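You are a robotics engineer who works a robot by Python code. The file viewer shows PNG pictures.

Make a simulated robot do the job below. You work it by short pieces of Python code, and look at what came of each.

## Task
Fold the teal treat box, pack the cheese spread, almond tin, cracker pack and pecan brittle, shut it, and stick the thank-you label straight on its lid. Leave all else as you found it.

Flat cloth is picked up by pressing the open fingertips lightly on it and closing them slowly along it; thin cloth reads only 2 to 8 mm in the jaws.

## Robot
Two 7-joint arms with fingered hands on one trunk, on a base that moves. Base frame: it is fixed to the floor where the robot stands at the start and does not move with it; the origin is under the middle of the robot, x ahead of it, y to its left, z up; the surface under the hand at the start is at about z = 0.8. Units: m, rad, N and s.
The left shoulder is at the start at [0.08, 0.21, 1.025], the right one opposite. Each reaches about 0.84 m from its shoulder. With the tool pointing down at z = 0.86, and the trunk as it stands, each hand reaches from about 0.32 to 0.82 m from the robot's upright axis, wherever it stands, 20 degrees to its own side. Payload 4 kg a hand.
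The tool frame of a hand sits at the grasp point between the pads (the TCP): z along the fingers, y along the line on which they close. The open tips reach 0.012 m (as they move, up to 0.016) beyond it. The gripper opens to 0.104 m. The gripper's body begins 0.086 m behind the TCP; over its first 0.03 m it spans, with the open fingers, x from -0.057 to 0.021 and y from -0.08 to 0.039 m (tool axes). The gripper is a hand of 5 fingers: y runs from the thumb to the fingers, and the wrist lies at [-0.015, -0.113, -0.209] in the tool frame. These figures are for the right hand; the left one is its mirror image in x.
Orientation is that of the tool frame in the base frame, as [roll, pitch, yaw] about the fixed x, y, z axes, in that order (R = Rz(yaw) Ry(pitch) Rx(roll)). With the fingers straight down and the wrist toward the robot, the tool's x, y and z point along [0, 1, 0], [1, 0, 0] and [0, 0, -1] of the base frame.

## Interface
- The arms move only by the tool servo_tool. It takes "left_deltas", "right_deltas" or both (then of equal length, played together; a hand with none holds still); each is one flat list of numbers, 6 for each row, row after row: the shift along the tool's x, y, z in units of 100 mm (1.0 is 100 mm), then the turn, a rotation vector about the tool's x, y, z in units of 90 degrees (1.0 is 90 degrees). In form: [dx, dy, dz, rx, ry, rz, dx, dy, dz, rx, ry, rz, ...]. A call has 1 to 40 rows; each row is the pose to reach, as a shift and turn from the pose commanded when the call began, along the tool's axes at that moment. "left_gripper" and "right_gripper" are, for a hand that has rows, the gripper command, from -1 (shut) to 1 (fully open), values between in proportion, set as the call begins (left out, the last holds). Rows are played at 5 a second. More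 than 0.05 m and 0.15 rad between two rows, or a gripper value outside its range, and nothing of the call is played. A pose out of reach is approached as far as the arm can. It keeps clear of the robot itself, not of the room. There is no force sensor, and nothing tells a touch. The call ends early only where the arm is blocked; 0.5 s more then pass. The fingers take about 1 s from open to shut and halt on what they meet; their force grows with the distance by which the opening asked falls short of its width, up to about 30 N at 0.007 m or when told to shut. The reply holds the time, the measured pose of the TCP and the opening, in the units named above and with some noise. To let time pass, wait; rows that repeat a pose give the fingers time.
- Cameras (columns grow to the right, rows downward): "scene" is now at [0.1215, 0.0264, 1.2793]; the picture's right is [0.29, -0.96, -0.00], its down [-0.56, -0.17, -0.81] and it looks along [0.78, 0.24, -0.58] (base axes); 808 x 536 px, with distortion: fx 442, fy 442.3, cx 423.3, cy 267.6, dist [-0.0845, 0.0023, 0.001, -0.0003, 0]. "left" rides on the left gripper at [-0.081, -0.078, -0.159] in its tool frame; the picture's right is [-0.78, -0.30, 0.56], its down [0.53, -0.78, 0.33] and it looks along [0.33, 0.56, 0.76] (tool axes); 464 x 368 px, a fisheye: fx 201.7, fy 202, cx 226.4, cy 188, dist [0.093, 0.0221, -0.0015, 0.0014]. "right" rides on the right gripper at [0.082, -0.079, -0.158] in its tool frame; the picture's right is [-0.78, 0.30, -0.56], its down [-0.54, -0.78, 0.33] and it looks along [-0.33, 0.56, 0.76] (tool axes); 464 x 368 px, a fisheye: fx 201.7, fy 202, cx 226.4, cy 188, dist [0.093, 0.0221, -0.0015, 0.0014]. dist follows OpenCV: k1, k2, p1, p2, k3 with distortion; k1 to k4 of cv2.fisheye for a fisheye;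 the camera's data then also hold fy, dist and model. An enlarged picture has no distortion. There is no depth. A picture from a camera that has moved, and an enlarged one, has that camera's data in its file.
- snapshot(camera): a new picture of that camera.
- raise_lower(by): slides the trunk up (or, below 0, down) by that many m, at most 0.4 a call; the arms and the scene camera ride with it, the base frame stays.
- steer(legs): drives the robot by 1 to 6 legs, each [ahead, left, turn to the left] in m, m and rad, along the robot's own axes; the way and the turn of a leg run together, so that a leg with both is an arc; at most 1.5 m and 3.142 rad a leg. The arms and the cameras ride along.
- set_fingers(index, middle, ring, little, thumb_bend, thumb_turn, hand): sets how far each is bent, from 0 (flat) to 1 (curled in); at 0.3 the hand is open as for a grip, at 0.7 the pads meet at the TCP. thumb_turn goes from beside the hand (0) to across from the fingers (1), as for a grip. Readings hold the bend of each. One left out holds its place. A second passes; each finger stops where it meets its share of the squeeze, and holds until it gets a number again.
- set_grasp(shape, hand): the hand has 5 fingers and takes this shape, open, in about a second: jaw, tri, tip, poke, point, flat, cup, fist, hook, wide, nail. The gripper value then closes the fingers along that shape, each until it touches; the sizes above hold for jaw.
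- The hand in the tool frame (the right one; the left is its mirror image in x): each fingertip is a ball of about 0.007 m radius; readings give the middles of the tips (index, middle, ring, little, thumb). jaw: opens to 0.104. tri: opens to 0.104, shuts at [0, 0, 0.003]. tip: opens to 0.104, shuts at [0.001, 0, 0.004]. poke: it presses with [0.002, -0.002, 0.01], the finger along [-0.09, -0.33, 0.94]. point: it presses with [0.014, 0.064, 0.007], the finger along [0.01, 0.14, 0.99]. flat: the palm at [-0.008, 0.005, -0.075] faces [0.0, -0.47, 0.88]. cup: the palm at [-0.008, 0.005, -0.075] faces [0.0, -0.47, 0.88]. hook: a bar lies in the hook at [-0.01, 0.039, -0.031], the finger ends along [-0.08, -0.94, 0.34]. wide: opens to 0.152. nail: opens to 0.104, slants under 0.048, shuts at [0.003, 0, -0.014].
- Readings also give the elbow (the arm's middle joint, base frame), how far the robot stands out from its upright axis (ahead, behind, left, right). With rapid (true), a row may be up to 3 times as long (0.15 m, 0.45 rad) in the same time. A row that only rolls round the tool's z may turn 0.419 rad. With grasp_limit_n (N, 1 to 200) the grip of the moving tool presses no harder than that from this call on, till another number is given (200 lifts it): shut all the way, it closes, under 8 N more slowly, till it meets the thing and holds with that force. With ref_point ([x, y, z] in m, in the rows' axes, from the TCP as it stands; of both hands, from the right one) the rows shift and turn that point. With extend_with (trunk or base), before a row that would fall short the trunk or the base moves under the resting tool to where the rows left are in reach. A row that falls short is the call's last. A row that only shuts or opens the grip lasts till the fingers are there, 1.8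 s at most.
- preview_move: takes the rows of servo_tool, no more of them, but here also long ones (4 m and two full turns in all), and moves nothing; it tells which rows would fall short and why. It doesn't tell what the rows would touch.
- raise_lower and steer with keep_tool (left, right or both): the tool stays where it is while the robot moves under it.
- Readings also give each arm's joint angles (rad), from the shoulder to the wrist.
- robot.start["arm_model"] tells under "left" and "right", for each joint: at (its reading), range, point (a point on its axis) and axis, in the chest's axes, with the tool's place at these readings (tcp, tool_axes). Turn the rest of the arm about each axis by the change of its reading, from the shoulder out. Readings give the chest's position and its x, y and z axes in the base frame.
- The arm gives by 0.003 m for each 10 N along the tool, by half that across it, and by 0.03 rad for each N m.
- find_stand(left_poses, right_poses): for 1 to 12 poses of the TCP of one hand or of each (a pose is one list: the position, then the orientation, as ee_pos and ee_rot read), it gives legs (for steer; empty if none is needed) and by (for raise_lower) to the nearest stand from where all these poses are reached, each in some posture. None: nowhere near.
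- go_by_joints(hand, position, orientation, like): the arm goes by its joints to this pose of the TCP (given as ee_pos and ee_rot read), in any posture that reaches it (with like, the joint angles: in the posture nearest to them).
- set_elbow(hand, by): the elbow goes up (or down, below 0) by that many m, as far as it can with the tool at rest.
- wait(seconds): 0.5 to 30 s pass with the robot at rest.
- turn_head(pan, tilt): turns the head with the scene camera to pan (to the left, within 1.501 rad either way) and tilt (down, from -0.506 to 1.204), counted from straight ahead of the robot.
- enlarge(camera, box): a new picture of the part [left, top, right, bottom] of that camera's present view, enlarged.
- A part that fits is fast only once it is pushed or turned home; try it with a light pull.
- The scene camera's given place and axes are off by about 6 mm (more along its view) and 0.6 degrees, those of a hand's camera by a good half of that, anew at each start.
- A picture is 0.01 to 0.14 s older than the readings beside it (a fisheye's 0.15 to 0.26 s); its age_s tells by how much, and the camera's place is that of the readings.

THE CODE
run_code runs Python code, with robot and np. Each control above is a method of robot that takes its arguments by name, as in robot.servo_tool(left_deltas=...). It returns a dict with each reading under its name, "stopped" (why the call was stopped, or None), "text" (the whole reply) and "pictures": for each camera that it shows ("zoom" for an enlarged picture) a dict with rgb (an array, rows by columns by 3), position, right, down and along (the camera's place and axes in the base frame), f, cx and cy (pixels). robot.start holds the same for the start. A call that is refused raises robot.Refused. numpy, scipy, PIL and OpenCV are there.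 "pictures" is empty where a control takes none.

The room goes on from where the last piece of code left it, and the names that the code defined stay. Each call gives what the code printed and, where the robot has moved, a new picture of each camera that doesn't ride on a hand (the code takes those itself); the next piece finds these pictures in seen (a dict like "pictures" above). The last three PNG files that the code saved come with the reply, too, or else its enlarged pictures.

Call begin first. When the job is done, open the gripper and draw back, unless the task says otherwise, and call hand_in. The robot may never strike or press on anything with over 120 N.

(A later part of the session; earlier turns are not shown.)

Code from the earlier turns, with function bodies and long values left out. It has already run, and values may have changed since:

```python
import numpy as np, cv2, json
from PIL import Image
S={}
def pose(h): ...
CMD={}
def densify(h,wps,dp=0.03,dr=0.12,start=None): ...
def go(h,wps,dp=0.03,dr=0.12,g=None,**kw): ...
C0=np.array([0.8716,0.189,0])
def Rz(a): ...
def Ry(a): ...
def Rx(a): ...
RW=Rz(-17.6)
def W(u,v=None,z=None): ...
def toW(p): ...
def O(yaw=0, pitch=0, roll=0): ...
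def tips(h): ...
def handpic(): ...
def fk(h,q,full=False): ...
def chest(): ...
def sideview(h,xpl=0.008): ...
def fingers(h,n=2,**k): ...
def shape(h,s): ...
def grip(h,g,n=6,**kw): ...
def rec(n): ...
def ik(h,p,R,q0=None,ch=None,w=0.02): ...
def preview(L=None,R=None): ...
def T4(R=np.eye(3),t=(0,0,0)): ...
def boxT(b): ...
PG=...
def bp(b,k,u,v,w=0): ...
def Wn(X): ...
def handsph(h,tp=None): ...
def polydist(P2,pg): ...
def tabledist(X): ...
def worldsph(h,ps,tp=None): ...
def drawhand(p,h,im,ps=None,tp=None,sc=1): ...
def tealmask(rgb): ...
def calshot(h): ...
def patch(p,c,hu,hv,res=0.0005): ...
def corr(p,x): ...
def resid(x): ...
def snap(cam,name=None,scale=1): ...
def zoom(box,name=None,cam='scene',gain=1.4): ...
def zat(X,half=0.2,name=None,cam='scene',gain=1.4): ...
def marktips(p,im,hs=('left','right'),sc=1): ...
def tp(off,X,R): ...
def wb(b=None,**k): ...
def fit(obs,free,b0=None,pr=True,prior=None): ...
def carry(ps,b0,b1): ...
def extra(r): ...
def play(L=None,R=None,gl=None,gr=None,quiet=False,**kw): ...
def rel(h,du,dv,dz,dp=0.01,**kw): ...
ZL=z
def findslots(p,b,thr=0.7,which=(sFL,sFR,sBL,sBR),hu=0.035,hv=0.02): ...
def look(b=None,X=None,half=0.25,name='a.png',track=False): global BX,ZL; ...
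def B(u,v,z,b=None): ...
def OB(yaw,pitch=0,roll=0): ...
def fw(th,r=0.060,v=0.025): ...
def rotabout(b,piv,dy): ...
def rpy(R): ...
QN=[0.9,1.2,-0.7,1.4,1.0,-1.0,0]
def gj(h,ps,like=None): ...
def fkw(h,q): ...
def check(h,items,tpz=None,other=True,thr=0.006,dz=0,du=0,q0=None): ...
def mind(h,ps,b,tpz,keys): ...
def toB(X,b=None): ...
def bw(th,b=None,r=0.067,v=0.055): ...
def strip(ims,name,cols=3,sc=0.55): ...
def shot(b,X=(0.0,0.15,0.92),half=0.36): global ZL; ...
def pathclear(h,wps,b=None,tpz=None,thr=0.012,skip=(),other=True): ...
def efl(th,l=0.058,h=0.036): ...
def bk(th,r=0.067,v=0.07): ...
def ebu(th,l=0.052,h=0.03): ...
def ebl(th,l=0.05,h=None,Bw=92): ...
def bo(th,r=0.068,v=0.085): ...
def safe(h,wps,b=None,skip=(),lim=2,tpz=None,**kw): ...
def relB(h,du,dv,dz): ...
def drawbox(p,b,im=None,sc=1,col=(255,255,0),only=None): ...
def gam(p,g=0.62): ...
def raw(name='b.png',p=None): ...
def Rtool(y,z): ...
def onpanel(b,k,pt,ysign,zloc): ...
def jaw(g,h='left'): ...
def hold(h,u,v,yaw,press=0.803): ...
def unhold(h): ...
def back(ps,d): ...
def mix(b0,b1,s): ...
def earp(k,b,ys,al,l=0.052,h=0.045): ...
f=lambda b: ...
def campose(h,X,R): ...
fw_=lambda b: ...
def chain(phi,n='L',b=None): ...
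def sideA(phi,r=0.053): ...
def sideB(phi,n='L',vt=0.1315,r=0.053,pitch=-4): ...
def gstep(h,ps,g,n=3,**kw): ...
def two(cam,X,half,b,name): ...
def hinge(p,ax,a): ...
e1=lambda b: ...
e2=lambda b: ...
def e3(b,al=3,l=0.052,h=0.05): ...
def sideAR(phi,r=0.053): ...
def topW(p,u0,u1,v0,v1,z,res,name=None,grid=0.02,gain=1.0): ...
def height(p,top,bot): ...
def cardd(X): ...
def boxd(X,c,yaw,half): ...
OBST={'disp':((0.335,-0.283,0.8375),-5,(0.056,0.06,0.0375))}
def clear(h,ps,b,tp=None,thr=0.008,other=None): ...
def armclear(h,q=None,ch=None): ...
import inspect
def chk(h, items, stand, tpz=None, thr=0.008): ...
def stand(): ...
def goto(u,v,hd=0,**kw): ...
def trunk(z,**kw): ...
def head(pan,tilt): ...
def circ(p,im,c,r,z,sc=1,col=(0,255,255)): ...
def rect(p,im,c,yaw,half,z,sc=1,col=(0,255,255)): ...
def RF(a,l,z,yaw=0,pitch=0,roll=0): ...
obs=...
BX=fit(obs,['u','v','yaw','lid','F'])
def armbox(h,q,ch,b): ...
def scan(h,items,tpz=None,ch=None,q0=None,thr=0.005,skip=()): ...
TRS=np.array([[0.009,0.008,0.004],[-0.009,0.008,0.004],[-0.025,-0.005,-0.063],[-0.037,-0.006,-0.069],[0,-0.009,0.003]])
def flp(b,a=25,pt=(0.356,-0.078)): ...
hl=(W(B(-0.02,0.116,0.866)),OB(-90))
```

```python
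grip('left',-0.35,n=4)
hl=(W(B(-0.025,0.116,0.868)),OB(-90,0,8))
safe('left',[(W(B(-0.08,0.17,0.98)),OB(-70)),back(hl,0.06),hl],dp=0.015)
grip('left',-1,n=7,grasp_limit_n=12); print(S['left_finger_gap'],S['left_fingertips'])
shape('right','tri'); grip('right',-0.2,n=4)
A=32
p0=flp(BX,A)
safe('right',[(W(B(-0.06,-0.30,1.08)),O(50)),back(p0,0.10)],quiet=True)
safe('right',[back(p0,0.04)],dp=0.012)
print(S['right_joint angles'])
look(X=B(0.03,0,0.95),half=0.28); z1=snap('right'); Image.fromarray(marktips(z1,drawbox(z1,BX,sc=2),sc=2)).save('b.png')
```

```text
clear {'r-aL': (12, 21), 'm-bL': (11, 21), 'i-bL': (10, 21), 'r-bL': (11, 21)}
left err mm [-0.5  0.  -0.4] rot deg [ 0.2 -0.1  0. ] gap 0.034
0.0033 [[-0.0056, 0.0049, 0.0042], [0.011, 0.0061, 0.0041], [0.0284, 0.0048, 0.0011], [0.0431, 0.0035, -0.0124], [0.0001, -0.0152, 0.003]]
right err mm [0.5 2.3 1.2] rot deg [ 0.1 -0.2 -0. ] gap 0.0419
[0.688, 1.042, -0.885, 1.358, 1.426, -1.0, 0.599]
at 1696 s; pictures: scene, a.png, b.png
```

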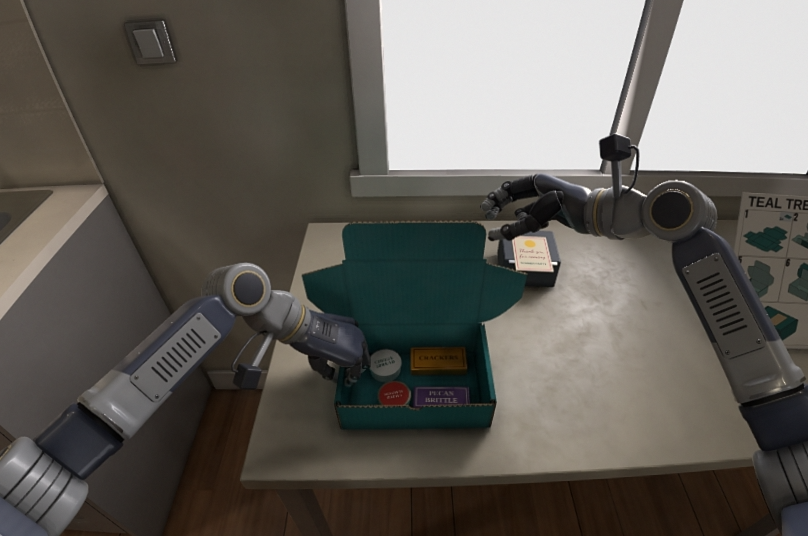

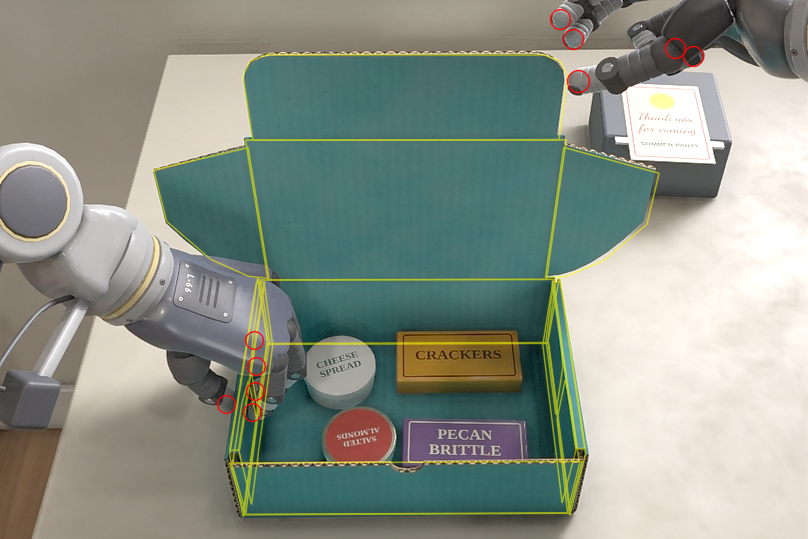

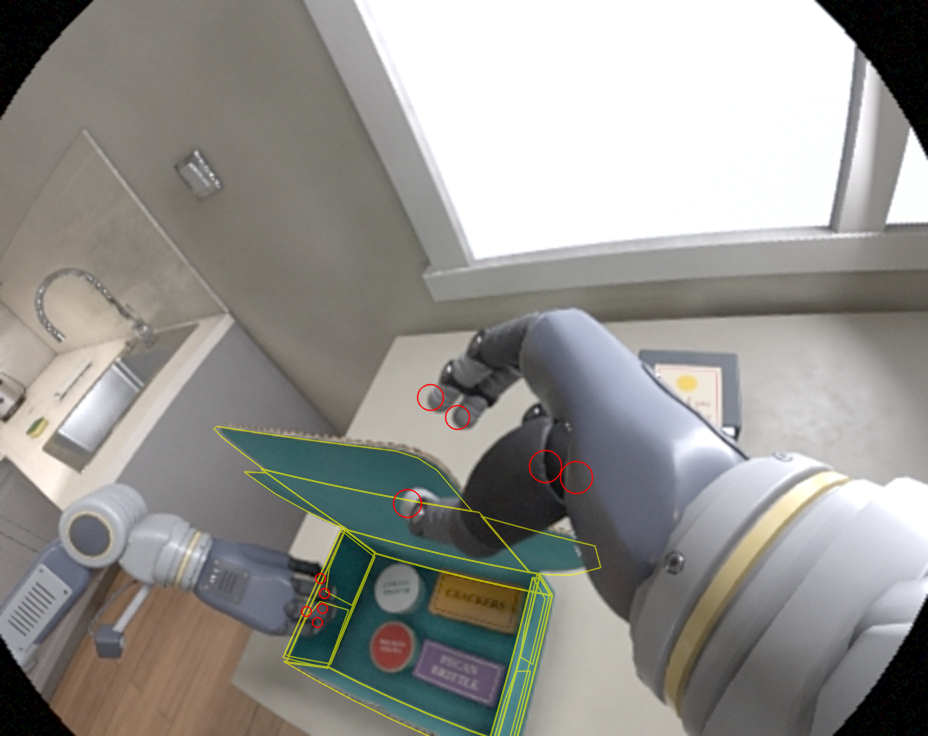

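```python
safe('right',[p0],dp=0.008)
grip('right',-1,n=7,grasp_limit_n=25); print(S['right_finger_gap'],S['right_fingertips'])
b0=dict(BX)
path=[flp(wb(b0,lid=l,flap=f),A) for l,f in [(0,0),(-3,2),(-6,6),(-8,12)]+[(-8,f) for f in range(18,50,5)]]
print(preview(R=path)[:200])
play(R=path)
b=wb(b0,lid=-8,flap=48)
look(b,X=B(0.03,0,0.95),half=0.28); z1=snap('right'); Image.fromarray(marktips(z1,drawbox(z1,b,sc=2),sc=2)).save('b.png'); print(S['right_fingertips'],S['right_joint angles'])
```

```text
clear {'r-flap': (12, 2)}
right err mm [ 1.2  2.4 -0.5] rot deg [ 0.1 -0.2  0. ] gap 0.0419
0.0002 [[0.0088, 0.0045, 0.0035], [-0.0079, 0.0048, 0.0032], [-0.0251, -0.0056, -0.0662], [-0.0365, -0.0059, -0.07], [0.0, -0.0075, 0.0014]]
every row is in reach
right fingertips at the last pose, as now bent (base frame): [[0.942, 0.062, 1.077], [0.948, 0.05, 1.066], [0.905, -0.006, 1.078], [0.905, -0.017, 1.071], [0.936, 0.058, 1.064]]
right err mm [ 1.4 -0.2  6.3] rot deg [ 0.3 -0.1 -0.2] gap 0.0013
[[0.0104, 0.009, 0.0054], [-0.0123, 0.0017, 0.002], [-0.0251, -0.0056, -0.0662], [-0.0365, -0.0059, -0.07], [0.0069, -0.0051, 0.0006]] [0.637, 0.654, -0.803, 1.435, 1.641, -0.595, -0.33]
at 1705 s; pictures: scene, a.png, b.png
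```

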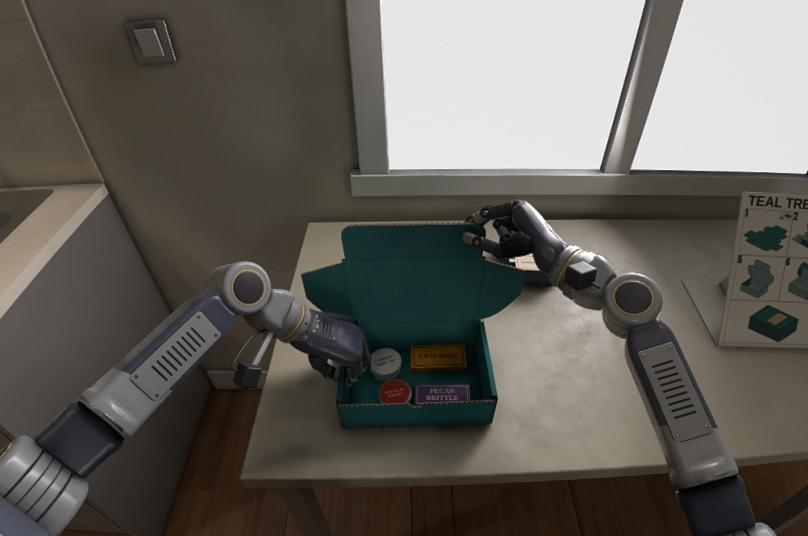

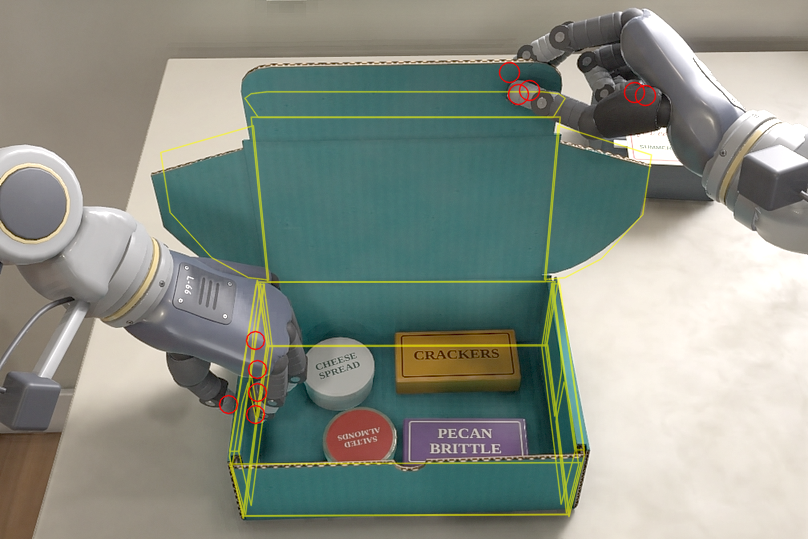

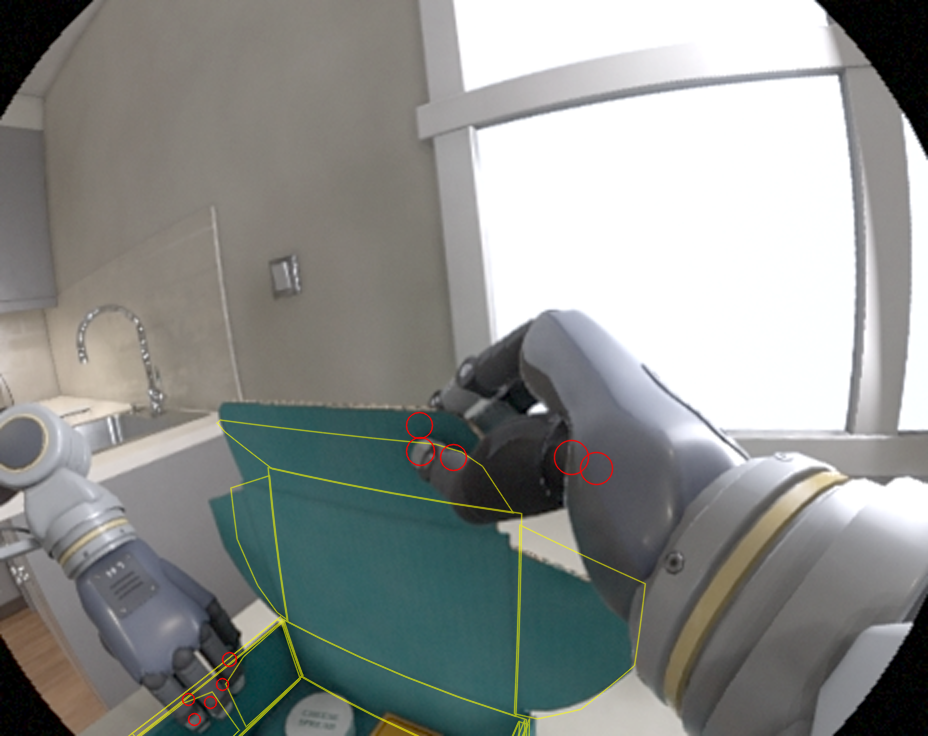

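```python
play(R=[flp(wb(b0,lid=l,flap=f),A) for l,f in [(-8,42),(-8,35),(-8,27),(-9,18),(-10,10),(-12,4),(-12,4),(-12,4)]])
print(S['right_fingertips'])
grip('right',-0.2,n=5)
go('right',[back(CMD['right'],0.07)],dp=0.012)
grip('left',-0.35,n=5)
go('left',[back(CMD['left'],0.07)],dp=0.012)
safe('left',[(W(B(-0.12,0.22,1.0)),OB(-50))],quiet=True)
safe('right',[(W(B(0.02,-0.26,1.14)),O(40))],quiet=True)
shape('right','hook'); HOOK_R=np.array(S['right_fingertips']); print(HOOK_R,S['right_bend'])
look(wb(lid=-10,flap=4),X=B(0.03,0,0.95),half=0.28); raw('b.png')
```

```text
Traceback (most recent call last):
  File "code155", line 1, in <module>
    play(R=[flp(wb(b0,lid=l,flap=f),A) for l,f in [(-8,42),(-8,35),(-8,27),(-9,18),(-10,10),(-12,4),(-12,4),(-12,4)]])
    ~~~~^^^^^^^^^^^^^^^^^^^^^^^^^^^^^^^^^^^^^^^^^^^^^^^^^^^^^^^^^^^^^^^^^^^^^^^^^^^^^^^^^^^^^^^^^^^^^^^^^^^^^^^^^^^^^^
  File "code27", line 19, in play
    r=upd(robot.servo_tool(**a)); ex=extra(r)
          ~~~~~~~~~~~~~~~~^^^^^
Refused: row 4 steps farther than a row can; nothing moved
at 1705 s; pictures: scene
```

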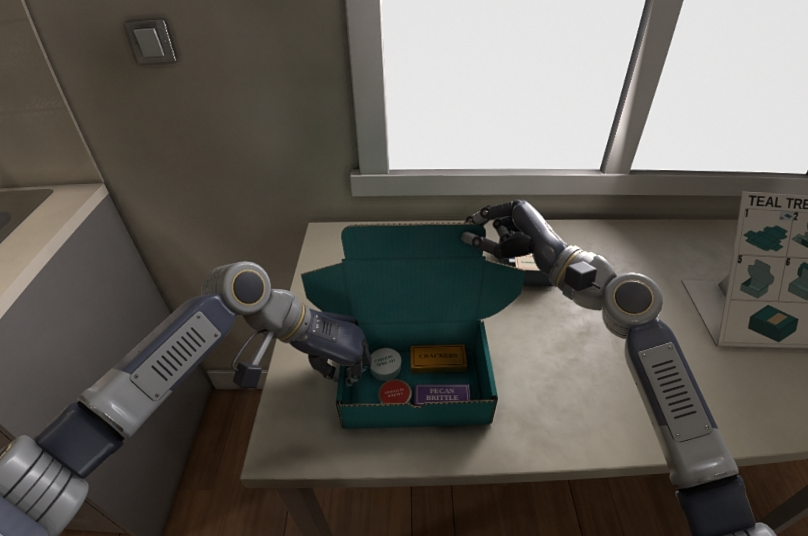

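```python
go('right',[flp(wb(b0,lid=-10,flap=32),A)],dp=0.004,dr=0.06)
ps=flp(wb(b0,lid=-14,flap=10),A); ps=(ps[0]-np.array([0,0,0.004]),ps[1])
go('right',[ps],dp=0.004,dr=0.06)
print(S['right_fingertips'])
grip('right',-0.2,n=5)
go('right',[back(CMD['right'],0.07)],dp=0.012)
grip('left',-0.35,n=5)
go('left',[back(CMD['left'],0.07)],dp=0.012)
safe('left',[(W(B(-0.12,0.22,1.0)),OB(-50))],quiet=True)
safe('right',[(W(B(0.02,-0.26,1.14)),O(40))],quiet=True)
shape('right','hook'); HOOK_R=np.array(S['right_fingertips']); print(HOOK_R,S['right_bend'])
look(wb(lid=-10,flap=4),X=B(0.03,0,0.95),half=0.28); raw('b.png')
```

```text
right err mm [0.9 1.8 3.2] rot deg [ 0.1 -0.3 -0.3] gap 0.0
right err mm [0.7 4.4 3.7] rot deg [ 0.  -0.5 -0. ] gap 0.0011
[[0.0093, 0.0045, 0.0024], [-0.0112, 0.0033, 0.0024], [-0.0251, -0.0056, -0.0662], [-0.0365, -0.0059, -0.07], [0.0003, -0.007, 0.0023]]
right err mm [1.5 2.  2.1] rot deg [-0.3 -0.1 -0.1] gap 0.0425
left err mm [ 0.3 -1.2  1.4] rot deg [ 0.1 -0.  -0. ] gap 0.0329
[[ 0.0085  0.0332 -0.0162]
 [-0.0107  0.0373 -0.0101]
 [-0.0277  0.0308 -0.015 ]
 [-0.0469  0.0214 -0.0297]
 [ 0.0481  0.049  -0.0418]] [0.59, 0.53, 0.58, 0.67, 0.78, 0.14]
at 1724 s; pictures: scene, a.png, b.png
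```

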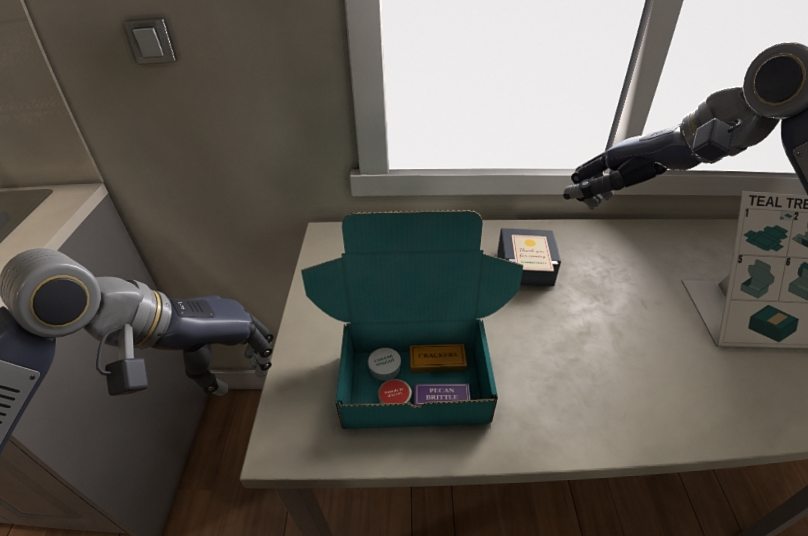

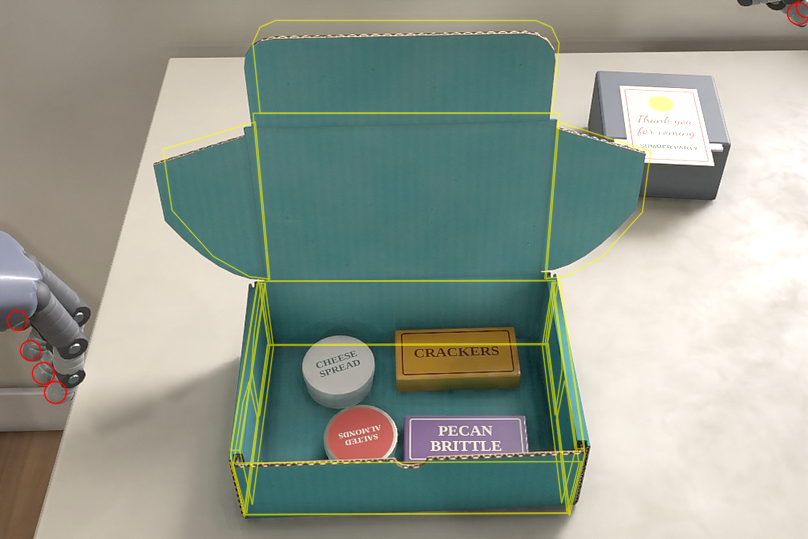

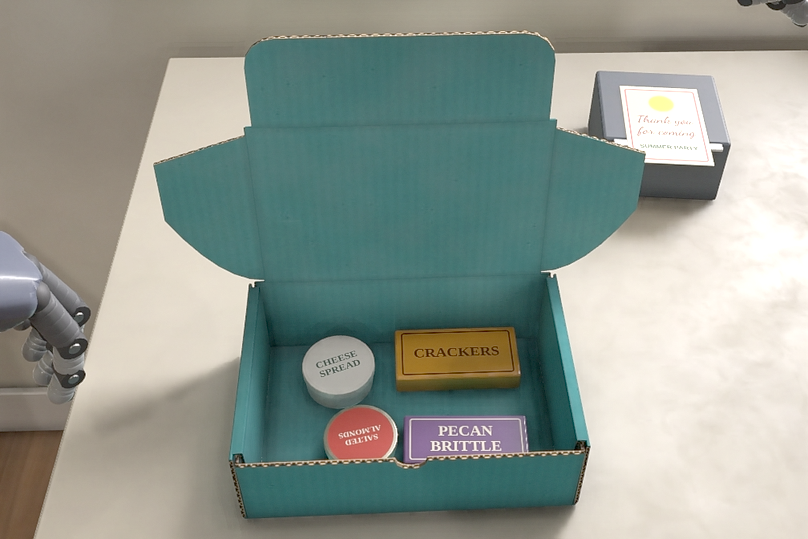

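```python
FE={'FtL':('F',(-0.155,0.1175,0)),'FtR':('F',(-0.155,-0.1175,0)),'FbL':('F',(-0.0775,0.1175,-0.0015)),'FbR':('F',(-0.0775,-0.1175,-0.0015)),
'wL1':('wL',(0.273,0.179,0)),'wL2':('wL',(0.22,0.179,0)),'wR1':('wR',(0.273,-0.179,0)),'wR2':('wR',(0.22,-0.179,0)),'lL':('lid',(0.304,0.11)),'lR':('lid',(0.304,-0.11)),
'hinge':('lid',[(0.155,0.11),(0.155,-0.11)]),'ftip':('flap',[(0.377,0.088,0),(0.377,-0.088,0)]),'fcr':('lid',[(0.304,0.11),(0.304,-0.11)]),
'Ftop':('F',[(-0.155,0.1175,0),(-0.155,-0.1175,0)]),'ftL':('flap',(0.377,0.088,0)),'ftR':('flap',(0.377,-0.088,0))}
def ob(p,**k): return [(p,*FE[n.rstrip('_')],uv) for n,uv in k.items()]
BX=fit(ob(ZL,FtL=(235,465),FtR=(585,451),FbL=(247,518),FbR=(573,504),wL1=(154,163),wL2=(165,219),wR1=(645,153),wR2=(637,208),lL=(244,127),lR=(557,120),hinge=(400,276),ftip=(400,36)),['u','v','yaw','lid','F','flap'])
shape('left','jaw'); grip('left',-1,n=6,grasp_limit_n=25); SHL=np.array(S['left_fingertips']); print(SHL)
def prop(b,a=0.119,v=0.005,d=0.0):
    R=OB(0)@np.eye(3); Rb=RW@Rz(b['yaw']); an=np.radians(-22)
    zd=np.array([np.cos(an),np.sin(an),0]); yd=np.array([-np.sin(an),np.cos(an),0])
    R=RW@Rtool(Rz(b['yaw'])@yd,Rz(b['yaw'])@zd) if False else Rtool(Rz(b['yaw'])@yd,Rz(b['yaw'])@zd)
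    X=bp(b,'lid',0.155+a,v,0.0015+0.007+d)
    return tp(np.array([0.002,0.0,0.0045]),X,R)
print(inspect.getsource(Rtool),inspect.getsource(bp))
hk=HOOK_R[:3].mean(0)*[1,1,1]; hk=HOOK_R[1]
def push(b,r=0.056,v=-0.005,d=0.0,pit=-15,yaw=15): return tp(hk,bp(b,'flap',0.304+r,v,-(0.0015+0.007+d)),O(b['yaw']+yaw,pit))
b1=wb(lid=-6)
scan('left',[('prop',prop(b1),wb(b1,flap=f)) for f in (0,100)],SHL,thr=0.012)
scan('right',[(f,push(wb(b1,flap=f)),wb(b1,flap=f)) for f in (0,30,60,100)],HOOK_R,thr=0.012)
for f in (0,50,100): print(clear('right',push(wb(b1,flap=f)),wb(b1,flap=f),HOOK_R,0,worldsph('left',prop(b1),SHL)))
```

```text
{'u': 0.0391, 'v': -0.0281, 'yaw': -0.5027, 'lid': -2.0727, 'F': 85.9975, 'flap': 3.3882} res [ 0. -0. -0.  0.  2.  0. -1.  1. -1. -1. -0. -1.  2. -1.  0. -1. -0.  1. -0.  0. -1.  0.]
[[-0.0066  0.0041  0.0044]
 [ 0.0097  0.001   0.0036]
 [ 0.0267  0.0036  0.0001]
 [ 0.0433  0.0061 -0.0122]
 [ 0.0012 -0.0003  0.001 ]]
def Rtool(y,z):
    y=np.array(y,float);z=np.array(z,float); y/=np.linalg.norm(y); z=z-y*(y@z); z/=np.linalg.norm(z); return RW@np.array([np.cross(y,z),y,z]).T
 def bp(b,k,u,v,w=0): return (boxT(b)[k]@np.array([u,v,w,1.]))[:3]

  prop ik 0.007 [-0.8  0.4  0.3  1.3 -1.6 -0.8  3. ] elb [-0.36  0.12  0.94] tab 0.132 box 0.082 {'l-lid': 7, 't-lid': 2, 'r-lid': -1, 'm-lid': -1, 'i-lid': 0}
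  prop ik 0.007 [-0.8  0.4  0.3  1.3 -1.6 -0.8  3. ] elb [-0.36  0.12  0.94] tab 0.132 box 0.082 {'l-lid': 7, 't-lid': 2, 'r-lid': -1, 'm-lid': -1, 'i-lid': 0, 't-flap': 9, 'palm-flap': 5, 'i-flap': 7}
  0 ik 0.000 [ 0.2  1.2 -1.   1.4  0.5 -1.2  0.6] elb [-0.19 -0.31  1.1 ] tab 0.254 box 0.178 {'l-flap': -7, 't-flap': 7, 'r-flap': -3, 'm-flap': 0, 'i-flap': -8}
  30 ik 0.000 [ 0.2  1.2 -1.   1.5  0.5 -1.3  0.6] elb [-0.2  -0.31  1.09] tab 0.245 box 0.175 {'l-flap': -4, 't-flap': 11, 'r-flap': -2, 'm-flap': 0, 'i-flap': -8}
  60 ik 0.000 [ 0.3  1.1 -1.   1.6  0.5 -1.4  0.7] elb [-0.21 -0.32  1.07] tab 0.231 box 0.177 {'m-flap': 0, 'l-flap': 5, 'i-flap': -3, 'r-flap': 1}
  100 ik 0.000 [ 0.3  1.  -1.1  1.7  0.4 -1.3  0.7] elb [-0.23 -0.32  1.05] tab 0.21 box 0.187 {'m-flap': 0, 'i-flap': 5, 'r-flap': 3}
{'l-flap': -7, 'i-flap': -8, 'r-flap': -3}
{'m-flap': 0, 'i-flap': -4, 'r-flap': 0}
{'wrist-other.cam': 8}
at 1731 s; pictures: scene
```

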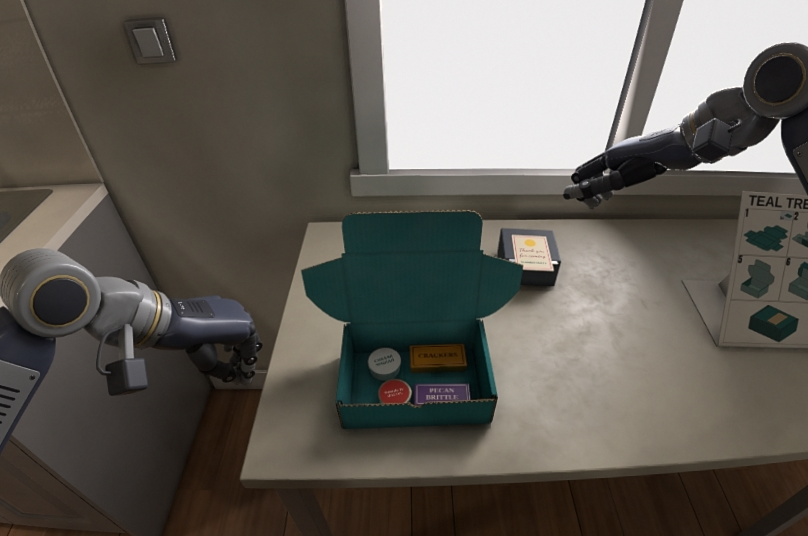

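```python
def prop(b,a=0.116,v=0.005,d=0.0,an=-25,tilt=0,roll=0):
    Rz_=Rz(b['yaw']+an); zd=Rz_@Ry(tilt)@np.array([1,0,0.]); yd=Rz_@Ry(tilt)@Rx(roll)@np.array([0,1,0.])
    return tp(np.array([0.002,0.002,0.0045]),bp(b,'lid',0.155+a,v,0.0015+0.007+d),Rtool(yd,zd))
def push(b,r=0.056,v=-0.005,d=0.0,pit=-10,yaw=0):
    R=O(b['yaw']+yaw,pit); ps=tp(HOOK_R[1],bp(b,'flap',0.304+r,v,-0.0085),R); n=RW@boxT(b)['flap'][:3,2]
    dd=max(((R@(t-HOOK_R[1]))@n) for t in HOOK_R[:3]); return (ps[0]-n*(dd+d),R)
for an in (-25,-40):
  for roll in (0,25):
    for q0 in ([0.5,0.7,-0.5,1.5,1.6,0.3,0.3],[0.5,0.7,-0.8,1.5,0.3,0.5,1.3]):
        print(an,roll,end=''); scan('left',[('prop',prop(b1,an=an,roll=roll),wb(b1,flap=100))],SHL,thr=0.012,q0=q0)
yawf=lambda f: 40*np.clip((f-20)/60,0,1)
scan('right',[(f,push(wb(b1,flap=f),yaw=yawf(f)),wb(b1,flap=f)) for f in (0,30,60,100)],HOOK_R,thr=0.012)
for f in (0,50,80,100): print(clear('right',push(wb(b1,flap=f),yaw=yawf(f)),wb(b1,flap=f),HOOK_R,0,worldsph('left',prop(b1,an=-35),SHL)))
```

```text
-25 0  prop ik 0.000 [-0.2  0.5 -0.6  1.3  1.9  1.  -0.1] elb [-0.31  0.19  0.94] tab 0.124 box 0.076 {'l-lid': 8, 't-lid': 3, 'r-lid': 0, 'm-lid': 0, 'i-lid': 0, 'palm-flap': 7, 'i-flap': 10}
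-25 0  prop ik 0.000 [-0.4  0.4 -0.3  1.3  1.7  0.9 -0.1] elb [-0.34  0.16  0.94] tab 0.124 box 0.076 {'l-lid': 8, 't-lid': 3, 'r-lid': 0, 'm-lid': 0, 'i-lid': 0, 'palm-flap': 7, 'i-flap': 10}
-25 25  prop ik 0.000 [-0.1  0.4 -0.7  1.1  1.5  1.  -0.1] elb [-0.32  0.2   0.94] tab 0.081 box 0.035 {'l-lid': 1, 't-lid': 3, 'r-lid': -4, 'm-lid': -1, 'i-lid': 2, 'palm-flap': 2, 'i-flap': 0}
-25 25  prop ik 0.000 [-0.3  0.4 -0.4  1.1  1.3  0.9 -0.1] elb [-0.33  0.18  0.93] tab 0.081 box 0.035 {'l-lid': 1, 't-lid': 3, 'r-lid': -4, 'm-lid': -1, 'i-lid': 2, 'palm-flap': 2, 'i-flap': 0}
-40 0  prop ik 0.000 [ 0.1  0.4 -0.7  1.4  2.   0.6 -0.2] elb [-0.34  0.22  0.93] tab 0.123 box 0.073 {'l-lid': 4, 't-lid': 3, 'r-lid': -1, 'm-lid': 0, 'i-lid': 0, 't-flap': 12, 'palm-flap': 5, 'i-flap': 11}
-40 0  prop ik 0.000 [-0.3  0.3 -0.2  1.4  1.9  0.5 -0.3] elb [-0.36  0.18  0.93] tab 0.123 box 0.073 {'l-lid': 4, 't-lid': 3, 'r-lid': -1, 'm-lid': 0, 'i-lid': 0, 't-flap': 12, 'palm-flap': 5, 'i-flap': 11}
-40 25  prop ik 0.000 [ 0.1  0.4 -0.8  1.2  1.3  0.6  0.1] elb [-0.34  0.23  0.93] tab 0.081 box 0.029 {'l-lid': -6, 't-lid': 3, 'r-lid': -7, 'm-lid': -2, 'i-lid': 2, 'palm-flap': -2, 'i-flap': 1}
-40 25  prop ik 0.000 [-0.   0.3 -0.5  1.2  1.1  0.6  0.2] elb [-0.35  0.21  0.93] tab 0.081 box 0.029 {'l-lid': -6, 't-lid': 3, 'r-lid': -7, 'm-lid': -2, 'i-lid': 2, 'palm-flap': -2, 'i-flap': 1}
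  0 ik 0.000 [ 0.1  1.3 -1.   1.2  0.5 -1.4  0.8] elb [-0.17 -0.27  1.13] tab 0.277 box 0.177 {'l-flap': -6, 't-flap': 4, 'r-flap': 0, 'm-flap': 8, 'i-flap': 2}
  30 ik 0.000 [ 0.1  1.3 -1.   1.4  0.5 -1.5  0.8] elb [-0.18 -0.29  1.12] tab 0.266 box 0.178 {'m-flap': 5, 'l-flap': -1, 'i-flap': 0, 'r-flap': 1}
  60 ik 0.000 [ 0.3  1.2 -1.   1.5  0.8 -1.3  0.4] elb [-0.21 -0.34  1.1 ] tab 0.25 box 0.17 {'m-flap': 4, 'i-flap': 0, 'r-flap': 8}
  100 ik 0.000 [ 0.4  1.1 -1.1  1.5  0.9 -1.2  0.1] elb [-0.23 -0.36  1.07] tab 0.234 box 0.169 {'m-flap': 0, 'i-flap': 6, 'r-flap': 3}
{'l-flap': -6}
{'i-flap': 0}
{}
{'m-other.t': 18}
at 1731 s; pictures: none, as the robot has not moved
```

```python
fingers('right',2,little=0.35,ring=0.545,index=0.565); HOOK_R=np.array(S['right_fingertips']); print(HOOK_R)
b1=wb(lid=-3.5)
pp=prop(b1,an=-33); pre=prop(b1,an=-33,d=0.03)
safe('left',[(W(B(-0.06,0.10,1.0)),Rtool(Rz(-45)@Ry(45)@np.array([0,1,0.]),Rz(-45)@Ry(45)@np.array([1,0,0.]))),pre],quiet=True)
print(S['left_joint angles'])
p0=push(BX,d=0.012)
safe('right',[(p0[0]+np.array([0,0,0.06])+RW@np.array([0,-0.08,0]),O(15,-10)),(p0[0]+np.array([0,0,0.045]),p0[1]),p0],quiet=True)
print(S['right_joint angles'])
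look(X=B(0.03,0,0.97),half=0.28); z1=snap('left'); Image.fromarray(marktips(z1,drawbox(z1,BX,sc=2),sc=2)).save('b.png')
```

```text
[[ 0.0058  0.0192  0.0016]
 [-0.0107  0.0373 -0.0101]
 [-0.026   0.0281 -0.0001]
 [-0.0442  0.025  -0.0155]
 [ 0.0481  0.049  -0.0418]]
[0.173, 0.36, -0.993, 1.489, -1.187, -0.948, 3.0]
clear {'t-flap': (5, 22)}
[0.126, 1.499, -1.316, 1.194, 0.724, -1.314, 1.007]
at 1743 s; pictures: scene, a.png, b.png
```

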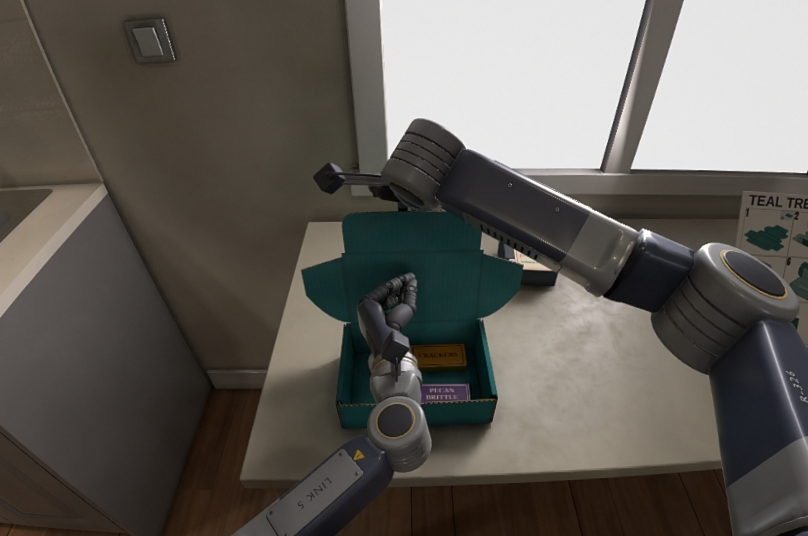

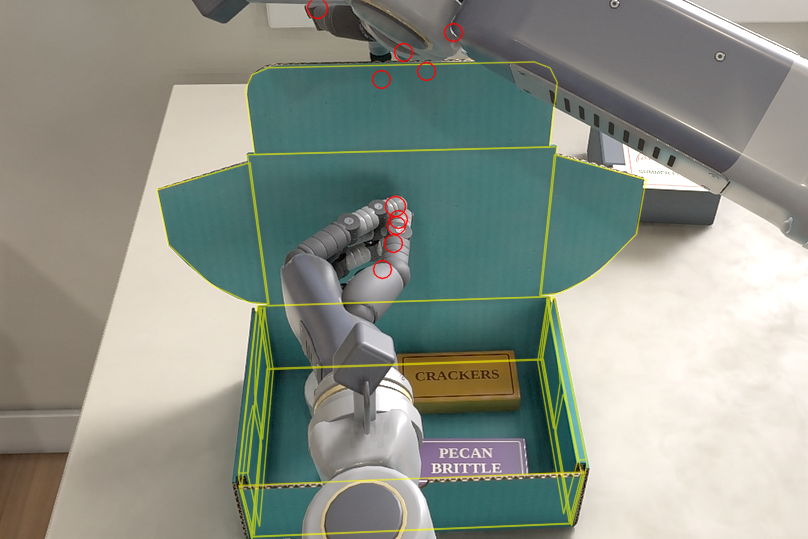

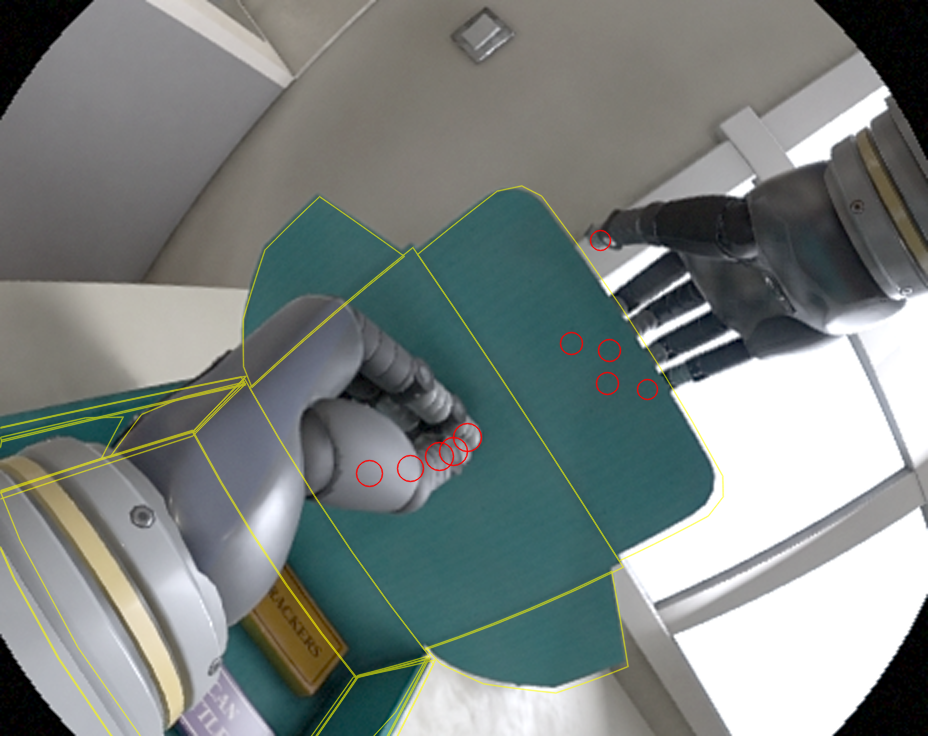

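```python
fingers('right',2,middle=0.6,ring=0.6); HOOK_R=np.array(S['right_fingertips']); print(HOOK_R)
def push(b,r=0.059,v=0.0,d=0.0,pit=-10,yaw=0):
    R=O(b['yaw']+yaw,pit); c=HOOK_R[:3].mean(0); ps=tp(c,bp(b,'flap',0.304+r,v,-0.0085),R); n=RW@boxT(b)['flap'][:3,2]
    dd=max(((R@(t-c))@n) for t in HOOK_R[:3]); return (ps[0]-n*(dd+d),R)
go('right',[push(BX,d=0.012)],dp=0.006)
print(preview(L=densify('left',[pp],0.006)))
go('left',[pp],dp=0.005)
path=[push(wb(b1,flap=f),yaw=yawf(f)) for f in range(0,46,3)]
go('right',path[:1],dp=0.004); play(R=path)
b=wb(b1,flap=45)
look(b,X=B(0.03,0,0.97),half=0.28); z1=snap('left'); Image.fromarray(marktips(z1,drawbox(z1,b,sc=2),sc=2)).save('b.png'); print(S['right_fingertips'],S['left_fingertips'])
```

```text
[[ 0.0059  0.0256  0.0046]
 [-0.0109  0.0203  0.004 ]
 [-0.027   0.0207 -0.0002]
 [-0.0467  0.0514 -0.0154]
 [ 0.0481  0.049  -0.0418]]
right err mm [ 0.3  2.6 -2.2] rot deg [0.1 0.2 0.2] gap 0.0517
every row is in reach
left fingertips at the last pose, as now bent (base frame): [[0.982, 0.131, 1.006], [0.98, 0.131, 0.99], [0.979, 0.134, 0.973], [0.973, 0.145, 0.957], [0.976, 0.13, 0.999]]
left err mm [-1.   1.  -0.1] rot deg [-0.   0.  -0.2] gap 0.0
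right err mm [1.5 2.1 0.2] rot deg [0.1 0.2 0.2] gap 0.0517
right err mm [1.1 3.7 1.9] rot deg [-0.  -0.1 -0.2] gap 0.0525
[[0.0054, 0.0218, 0.0036], [-0.0109, 0.0178, 0.0051], [-0.0277, 0.0212, -0.0002], [-0.0467, 0.0514, -0.0154], [0.0481, 0.049, -0.0418]] [[-0.0056, 0.0029, 0.0047], [0.0098, 0.0018, 0.0025], [0.0267, 0.0036, 0.0001], [0.0433, 0.0061, -0.0122], [0.0012, -0.0003, 0.001]]
at 1752 s; pictures: scene, a.png, b.png
```

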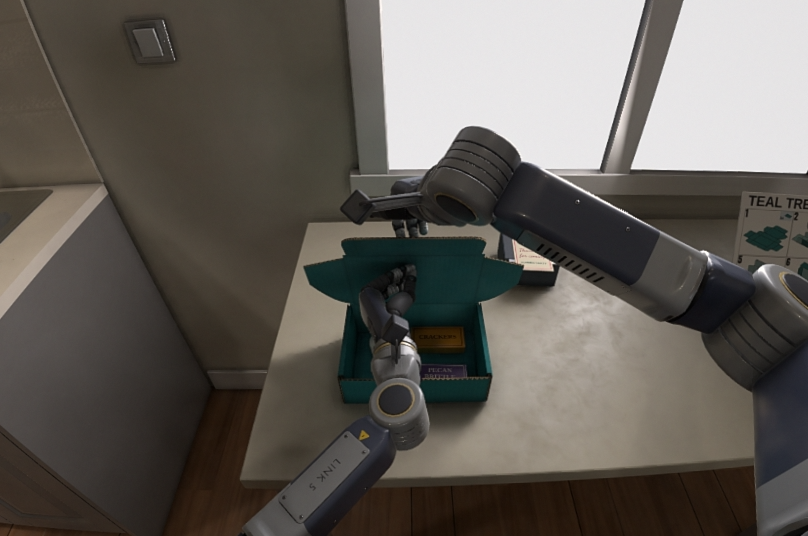

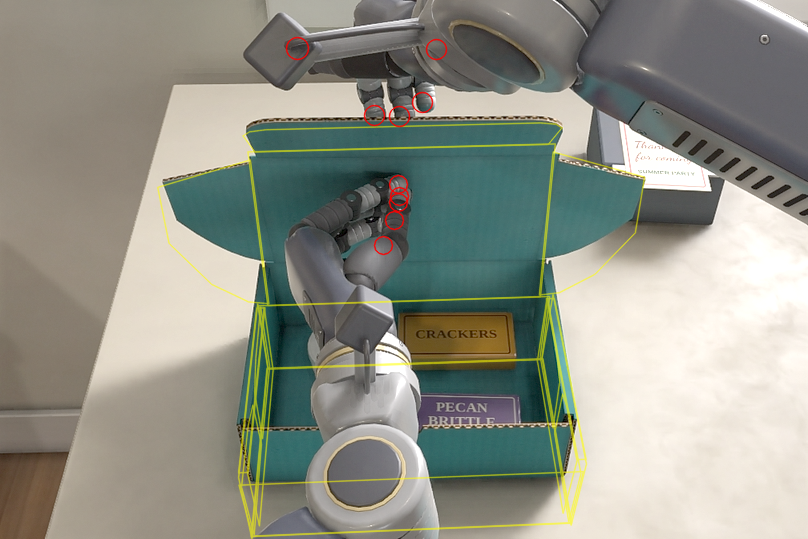

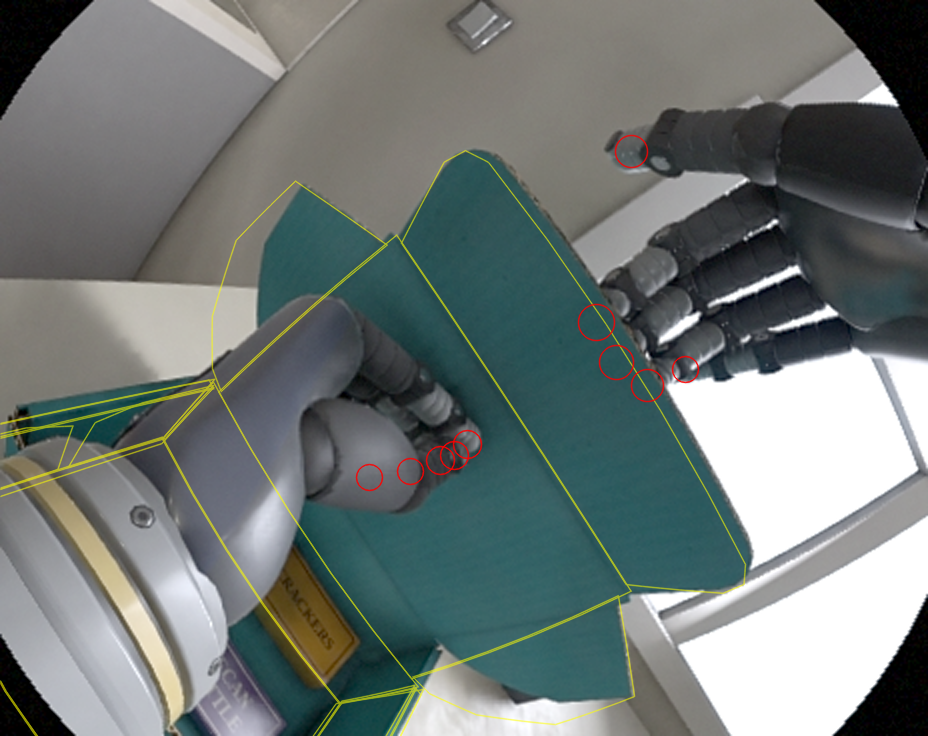

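```python
bn=fit(ob(ZL,FtL=(242,428),FtR=(574,421),FbL=(251,479),FbR=(565,472),wL1=(163,181),wL2=(177,219),wR1=(643,178),wR2=(631,215),lL=(248,157),lR=(557,154),ftip=(300,119),ftip_=(500,118))+ob(z1,lL=(392/2,233/2),lR=(630/2,600/2),ftip=(560/2,225/2),ftip_=(700/2,465/2),wL1=(299/2,186/2),wR1=(634/2,697/2)),['u','v','yaw','lid','F','flap','wL','wR'],b)
Image.fromarray(marktips(ZL,drawbox(ZL,bn))).save('a.png'); print(clear('left',pose('left'),bn,None,0.01),clear('right',pose('right'),bn,None,0.01))
```

```text
{'u': 0.0857, 'v': -0.0288, 'yaw': -1.6341, 'lid': 16.0796, 'F': 84.4992, 'flap': 17.8634, 'wL': -0.3314, 'wR': 2.0828} res [ 1. -0. -3.  0.  5.  1. -5.  1. -1.  0. -1.  0.  1. -0. -0.  1.  2.  0.  0. -1. -0.  1. -1.  4. -3.  1. -6. -0.  2.  1. -3. -1.]
{'i-lid': 5} {'m-flap': -3, 'i-flap': -3, 'r-flap': 6}
at 1752 s; pictures: a.png
```

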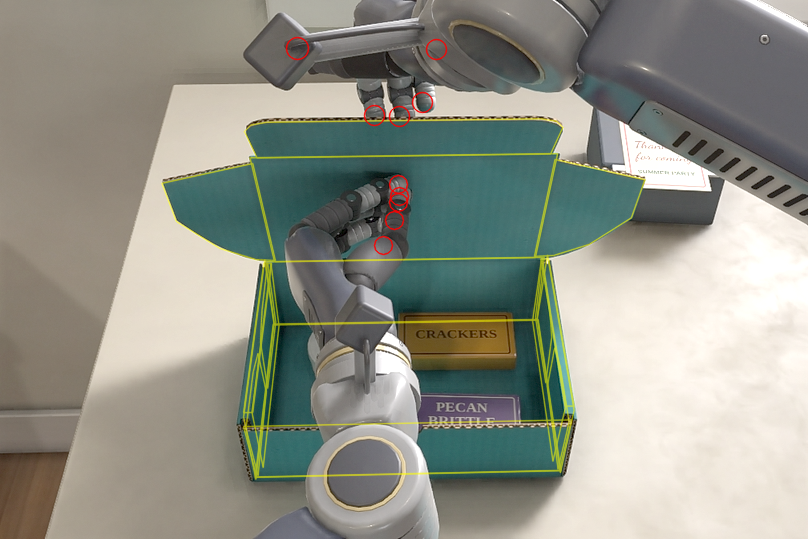

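```python
p,R=CMD['right']
go('right',[(p+RW@np.array([0.03,0,0.018]),O(8,-10)),(p+RW@np.array([0.075,0,0.028]),O(0,-10)),(p+RW@np.array([0.10,0,0.03]),O(0,-10))],dp=0.005,dr=0.05)
b=wb(bn,lid=0,flap=4,F=86)
look(b,X=B(0.08,0,0.97),half=0.28); z1=snap('left'); Image.fromarray(marktips(z1,drawbox(z1,b,sc=2),sc=2)).save('b.png')
```

```text
right err mm [ 0.6  2.6 -0.6] rot deg [ 0.2 -0.   0.4] gap 0.0487
at 1758 s; pictures: scene, a.png, b.png
```

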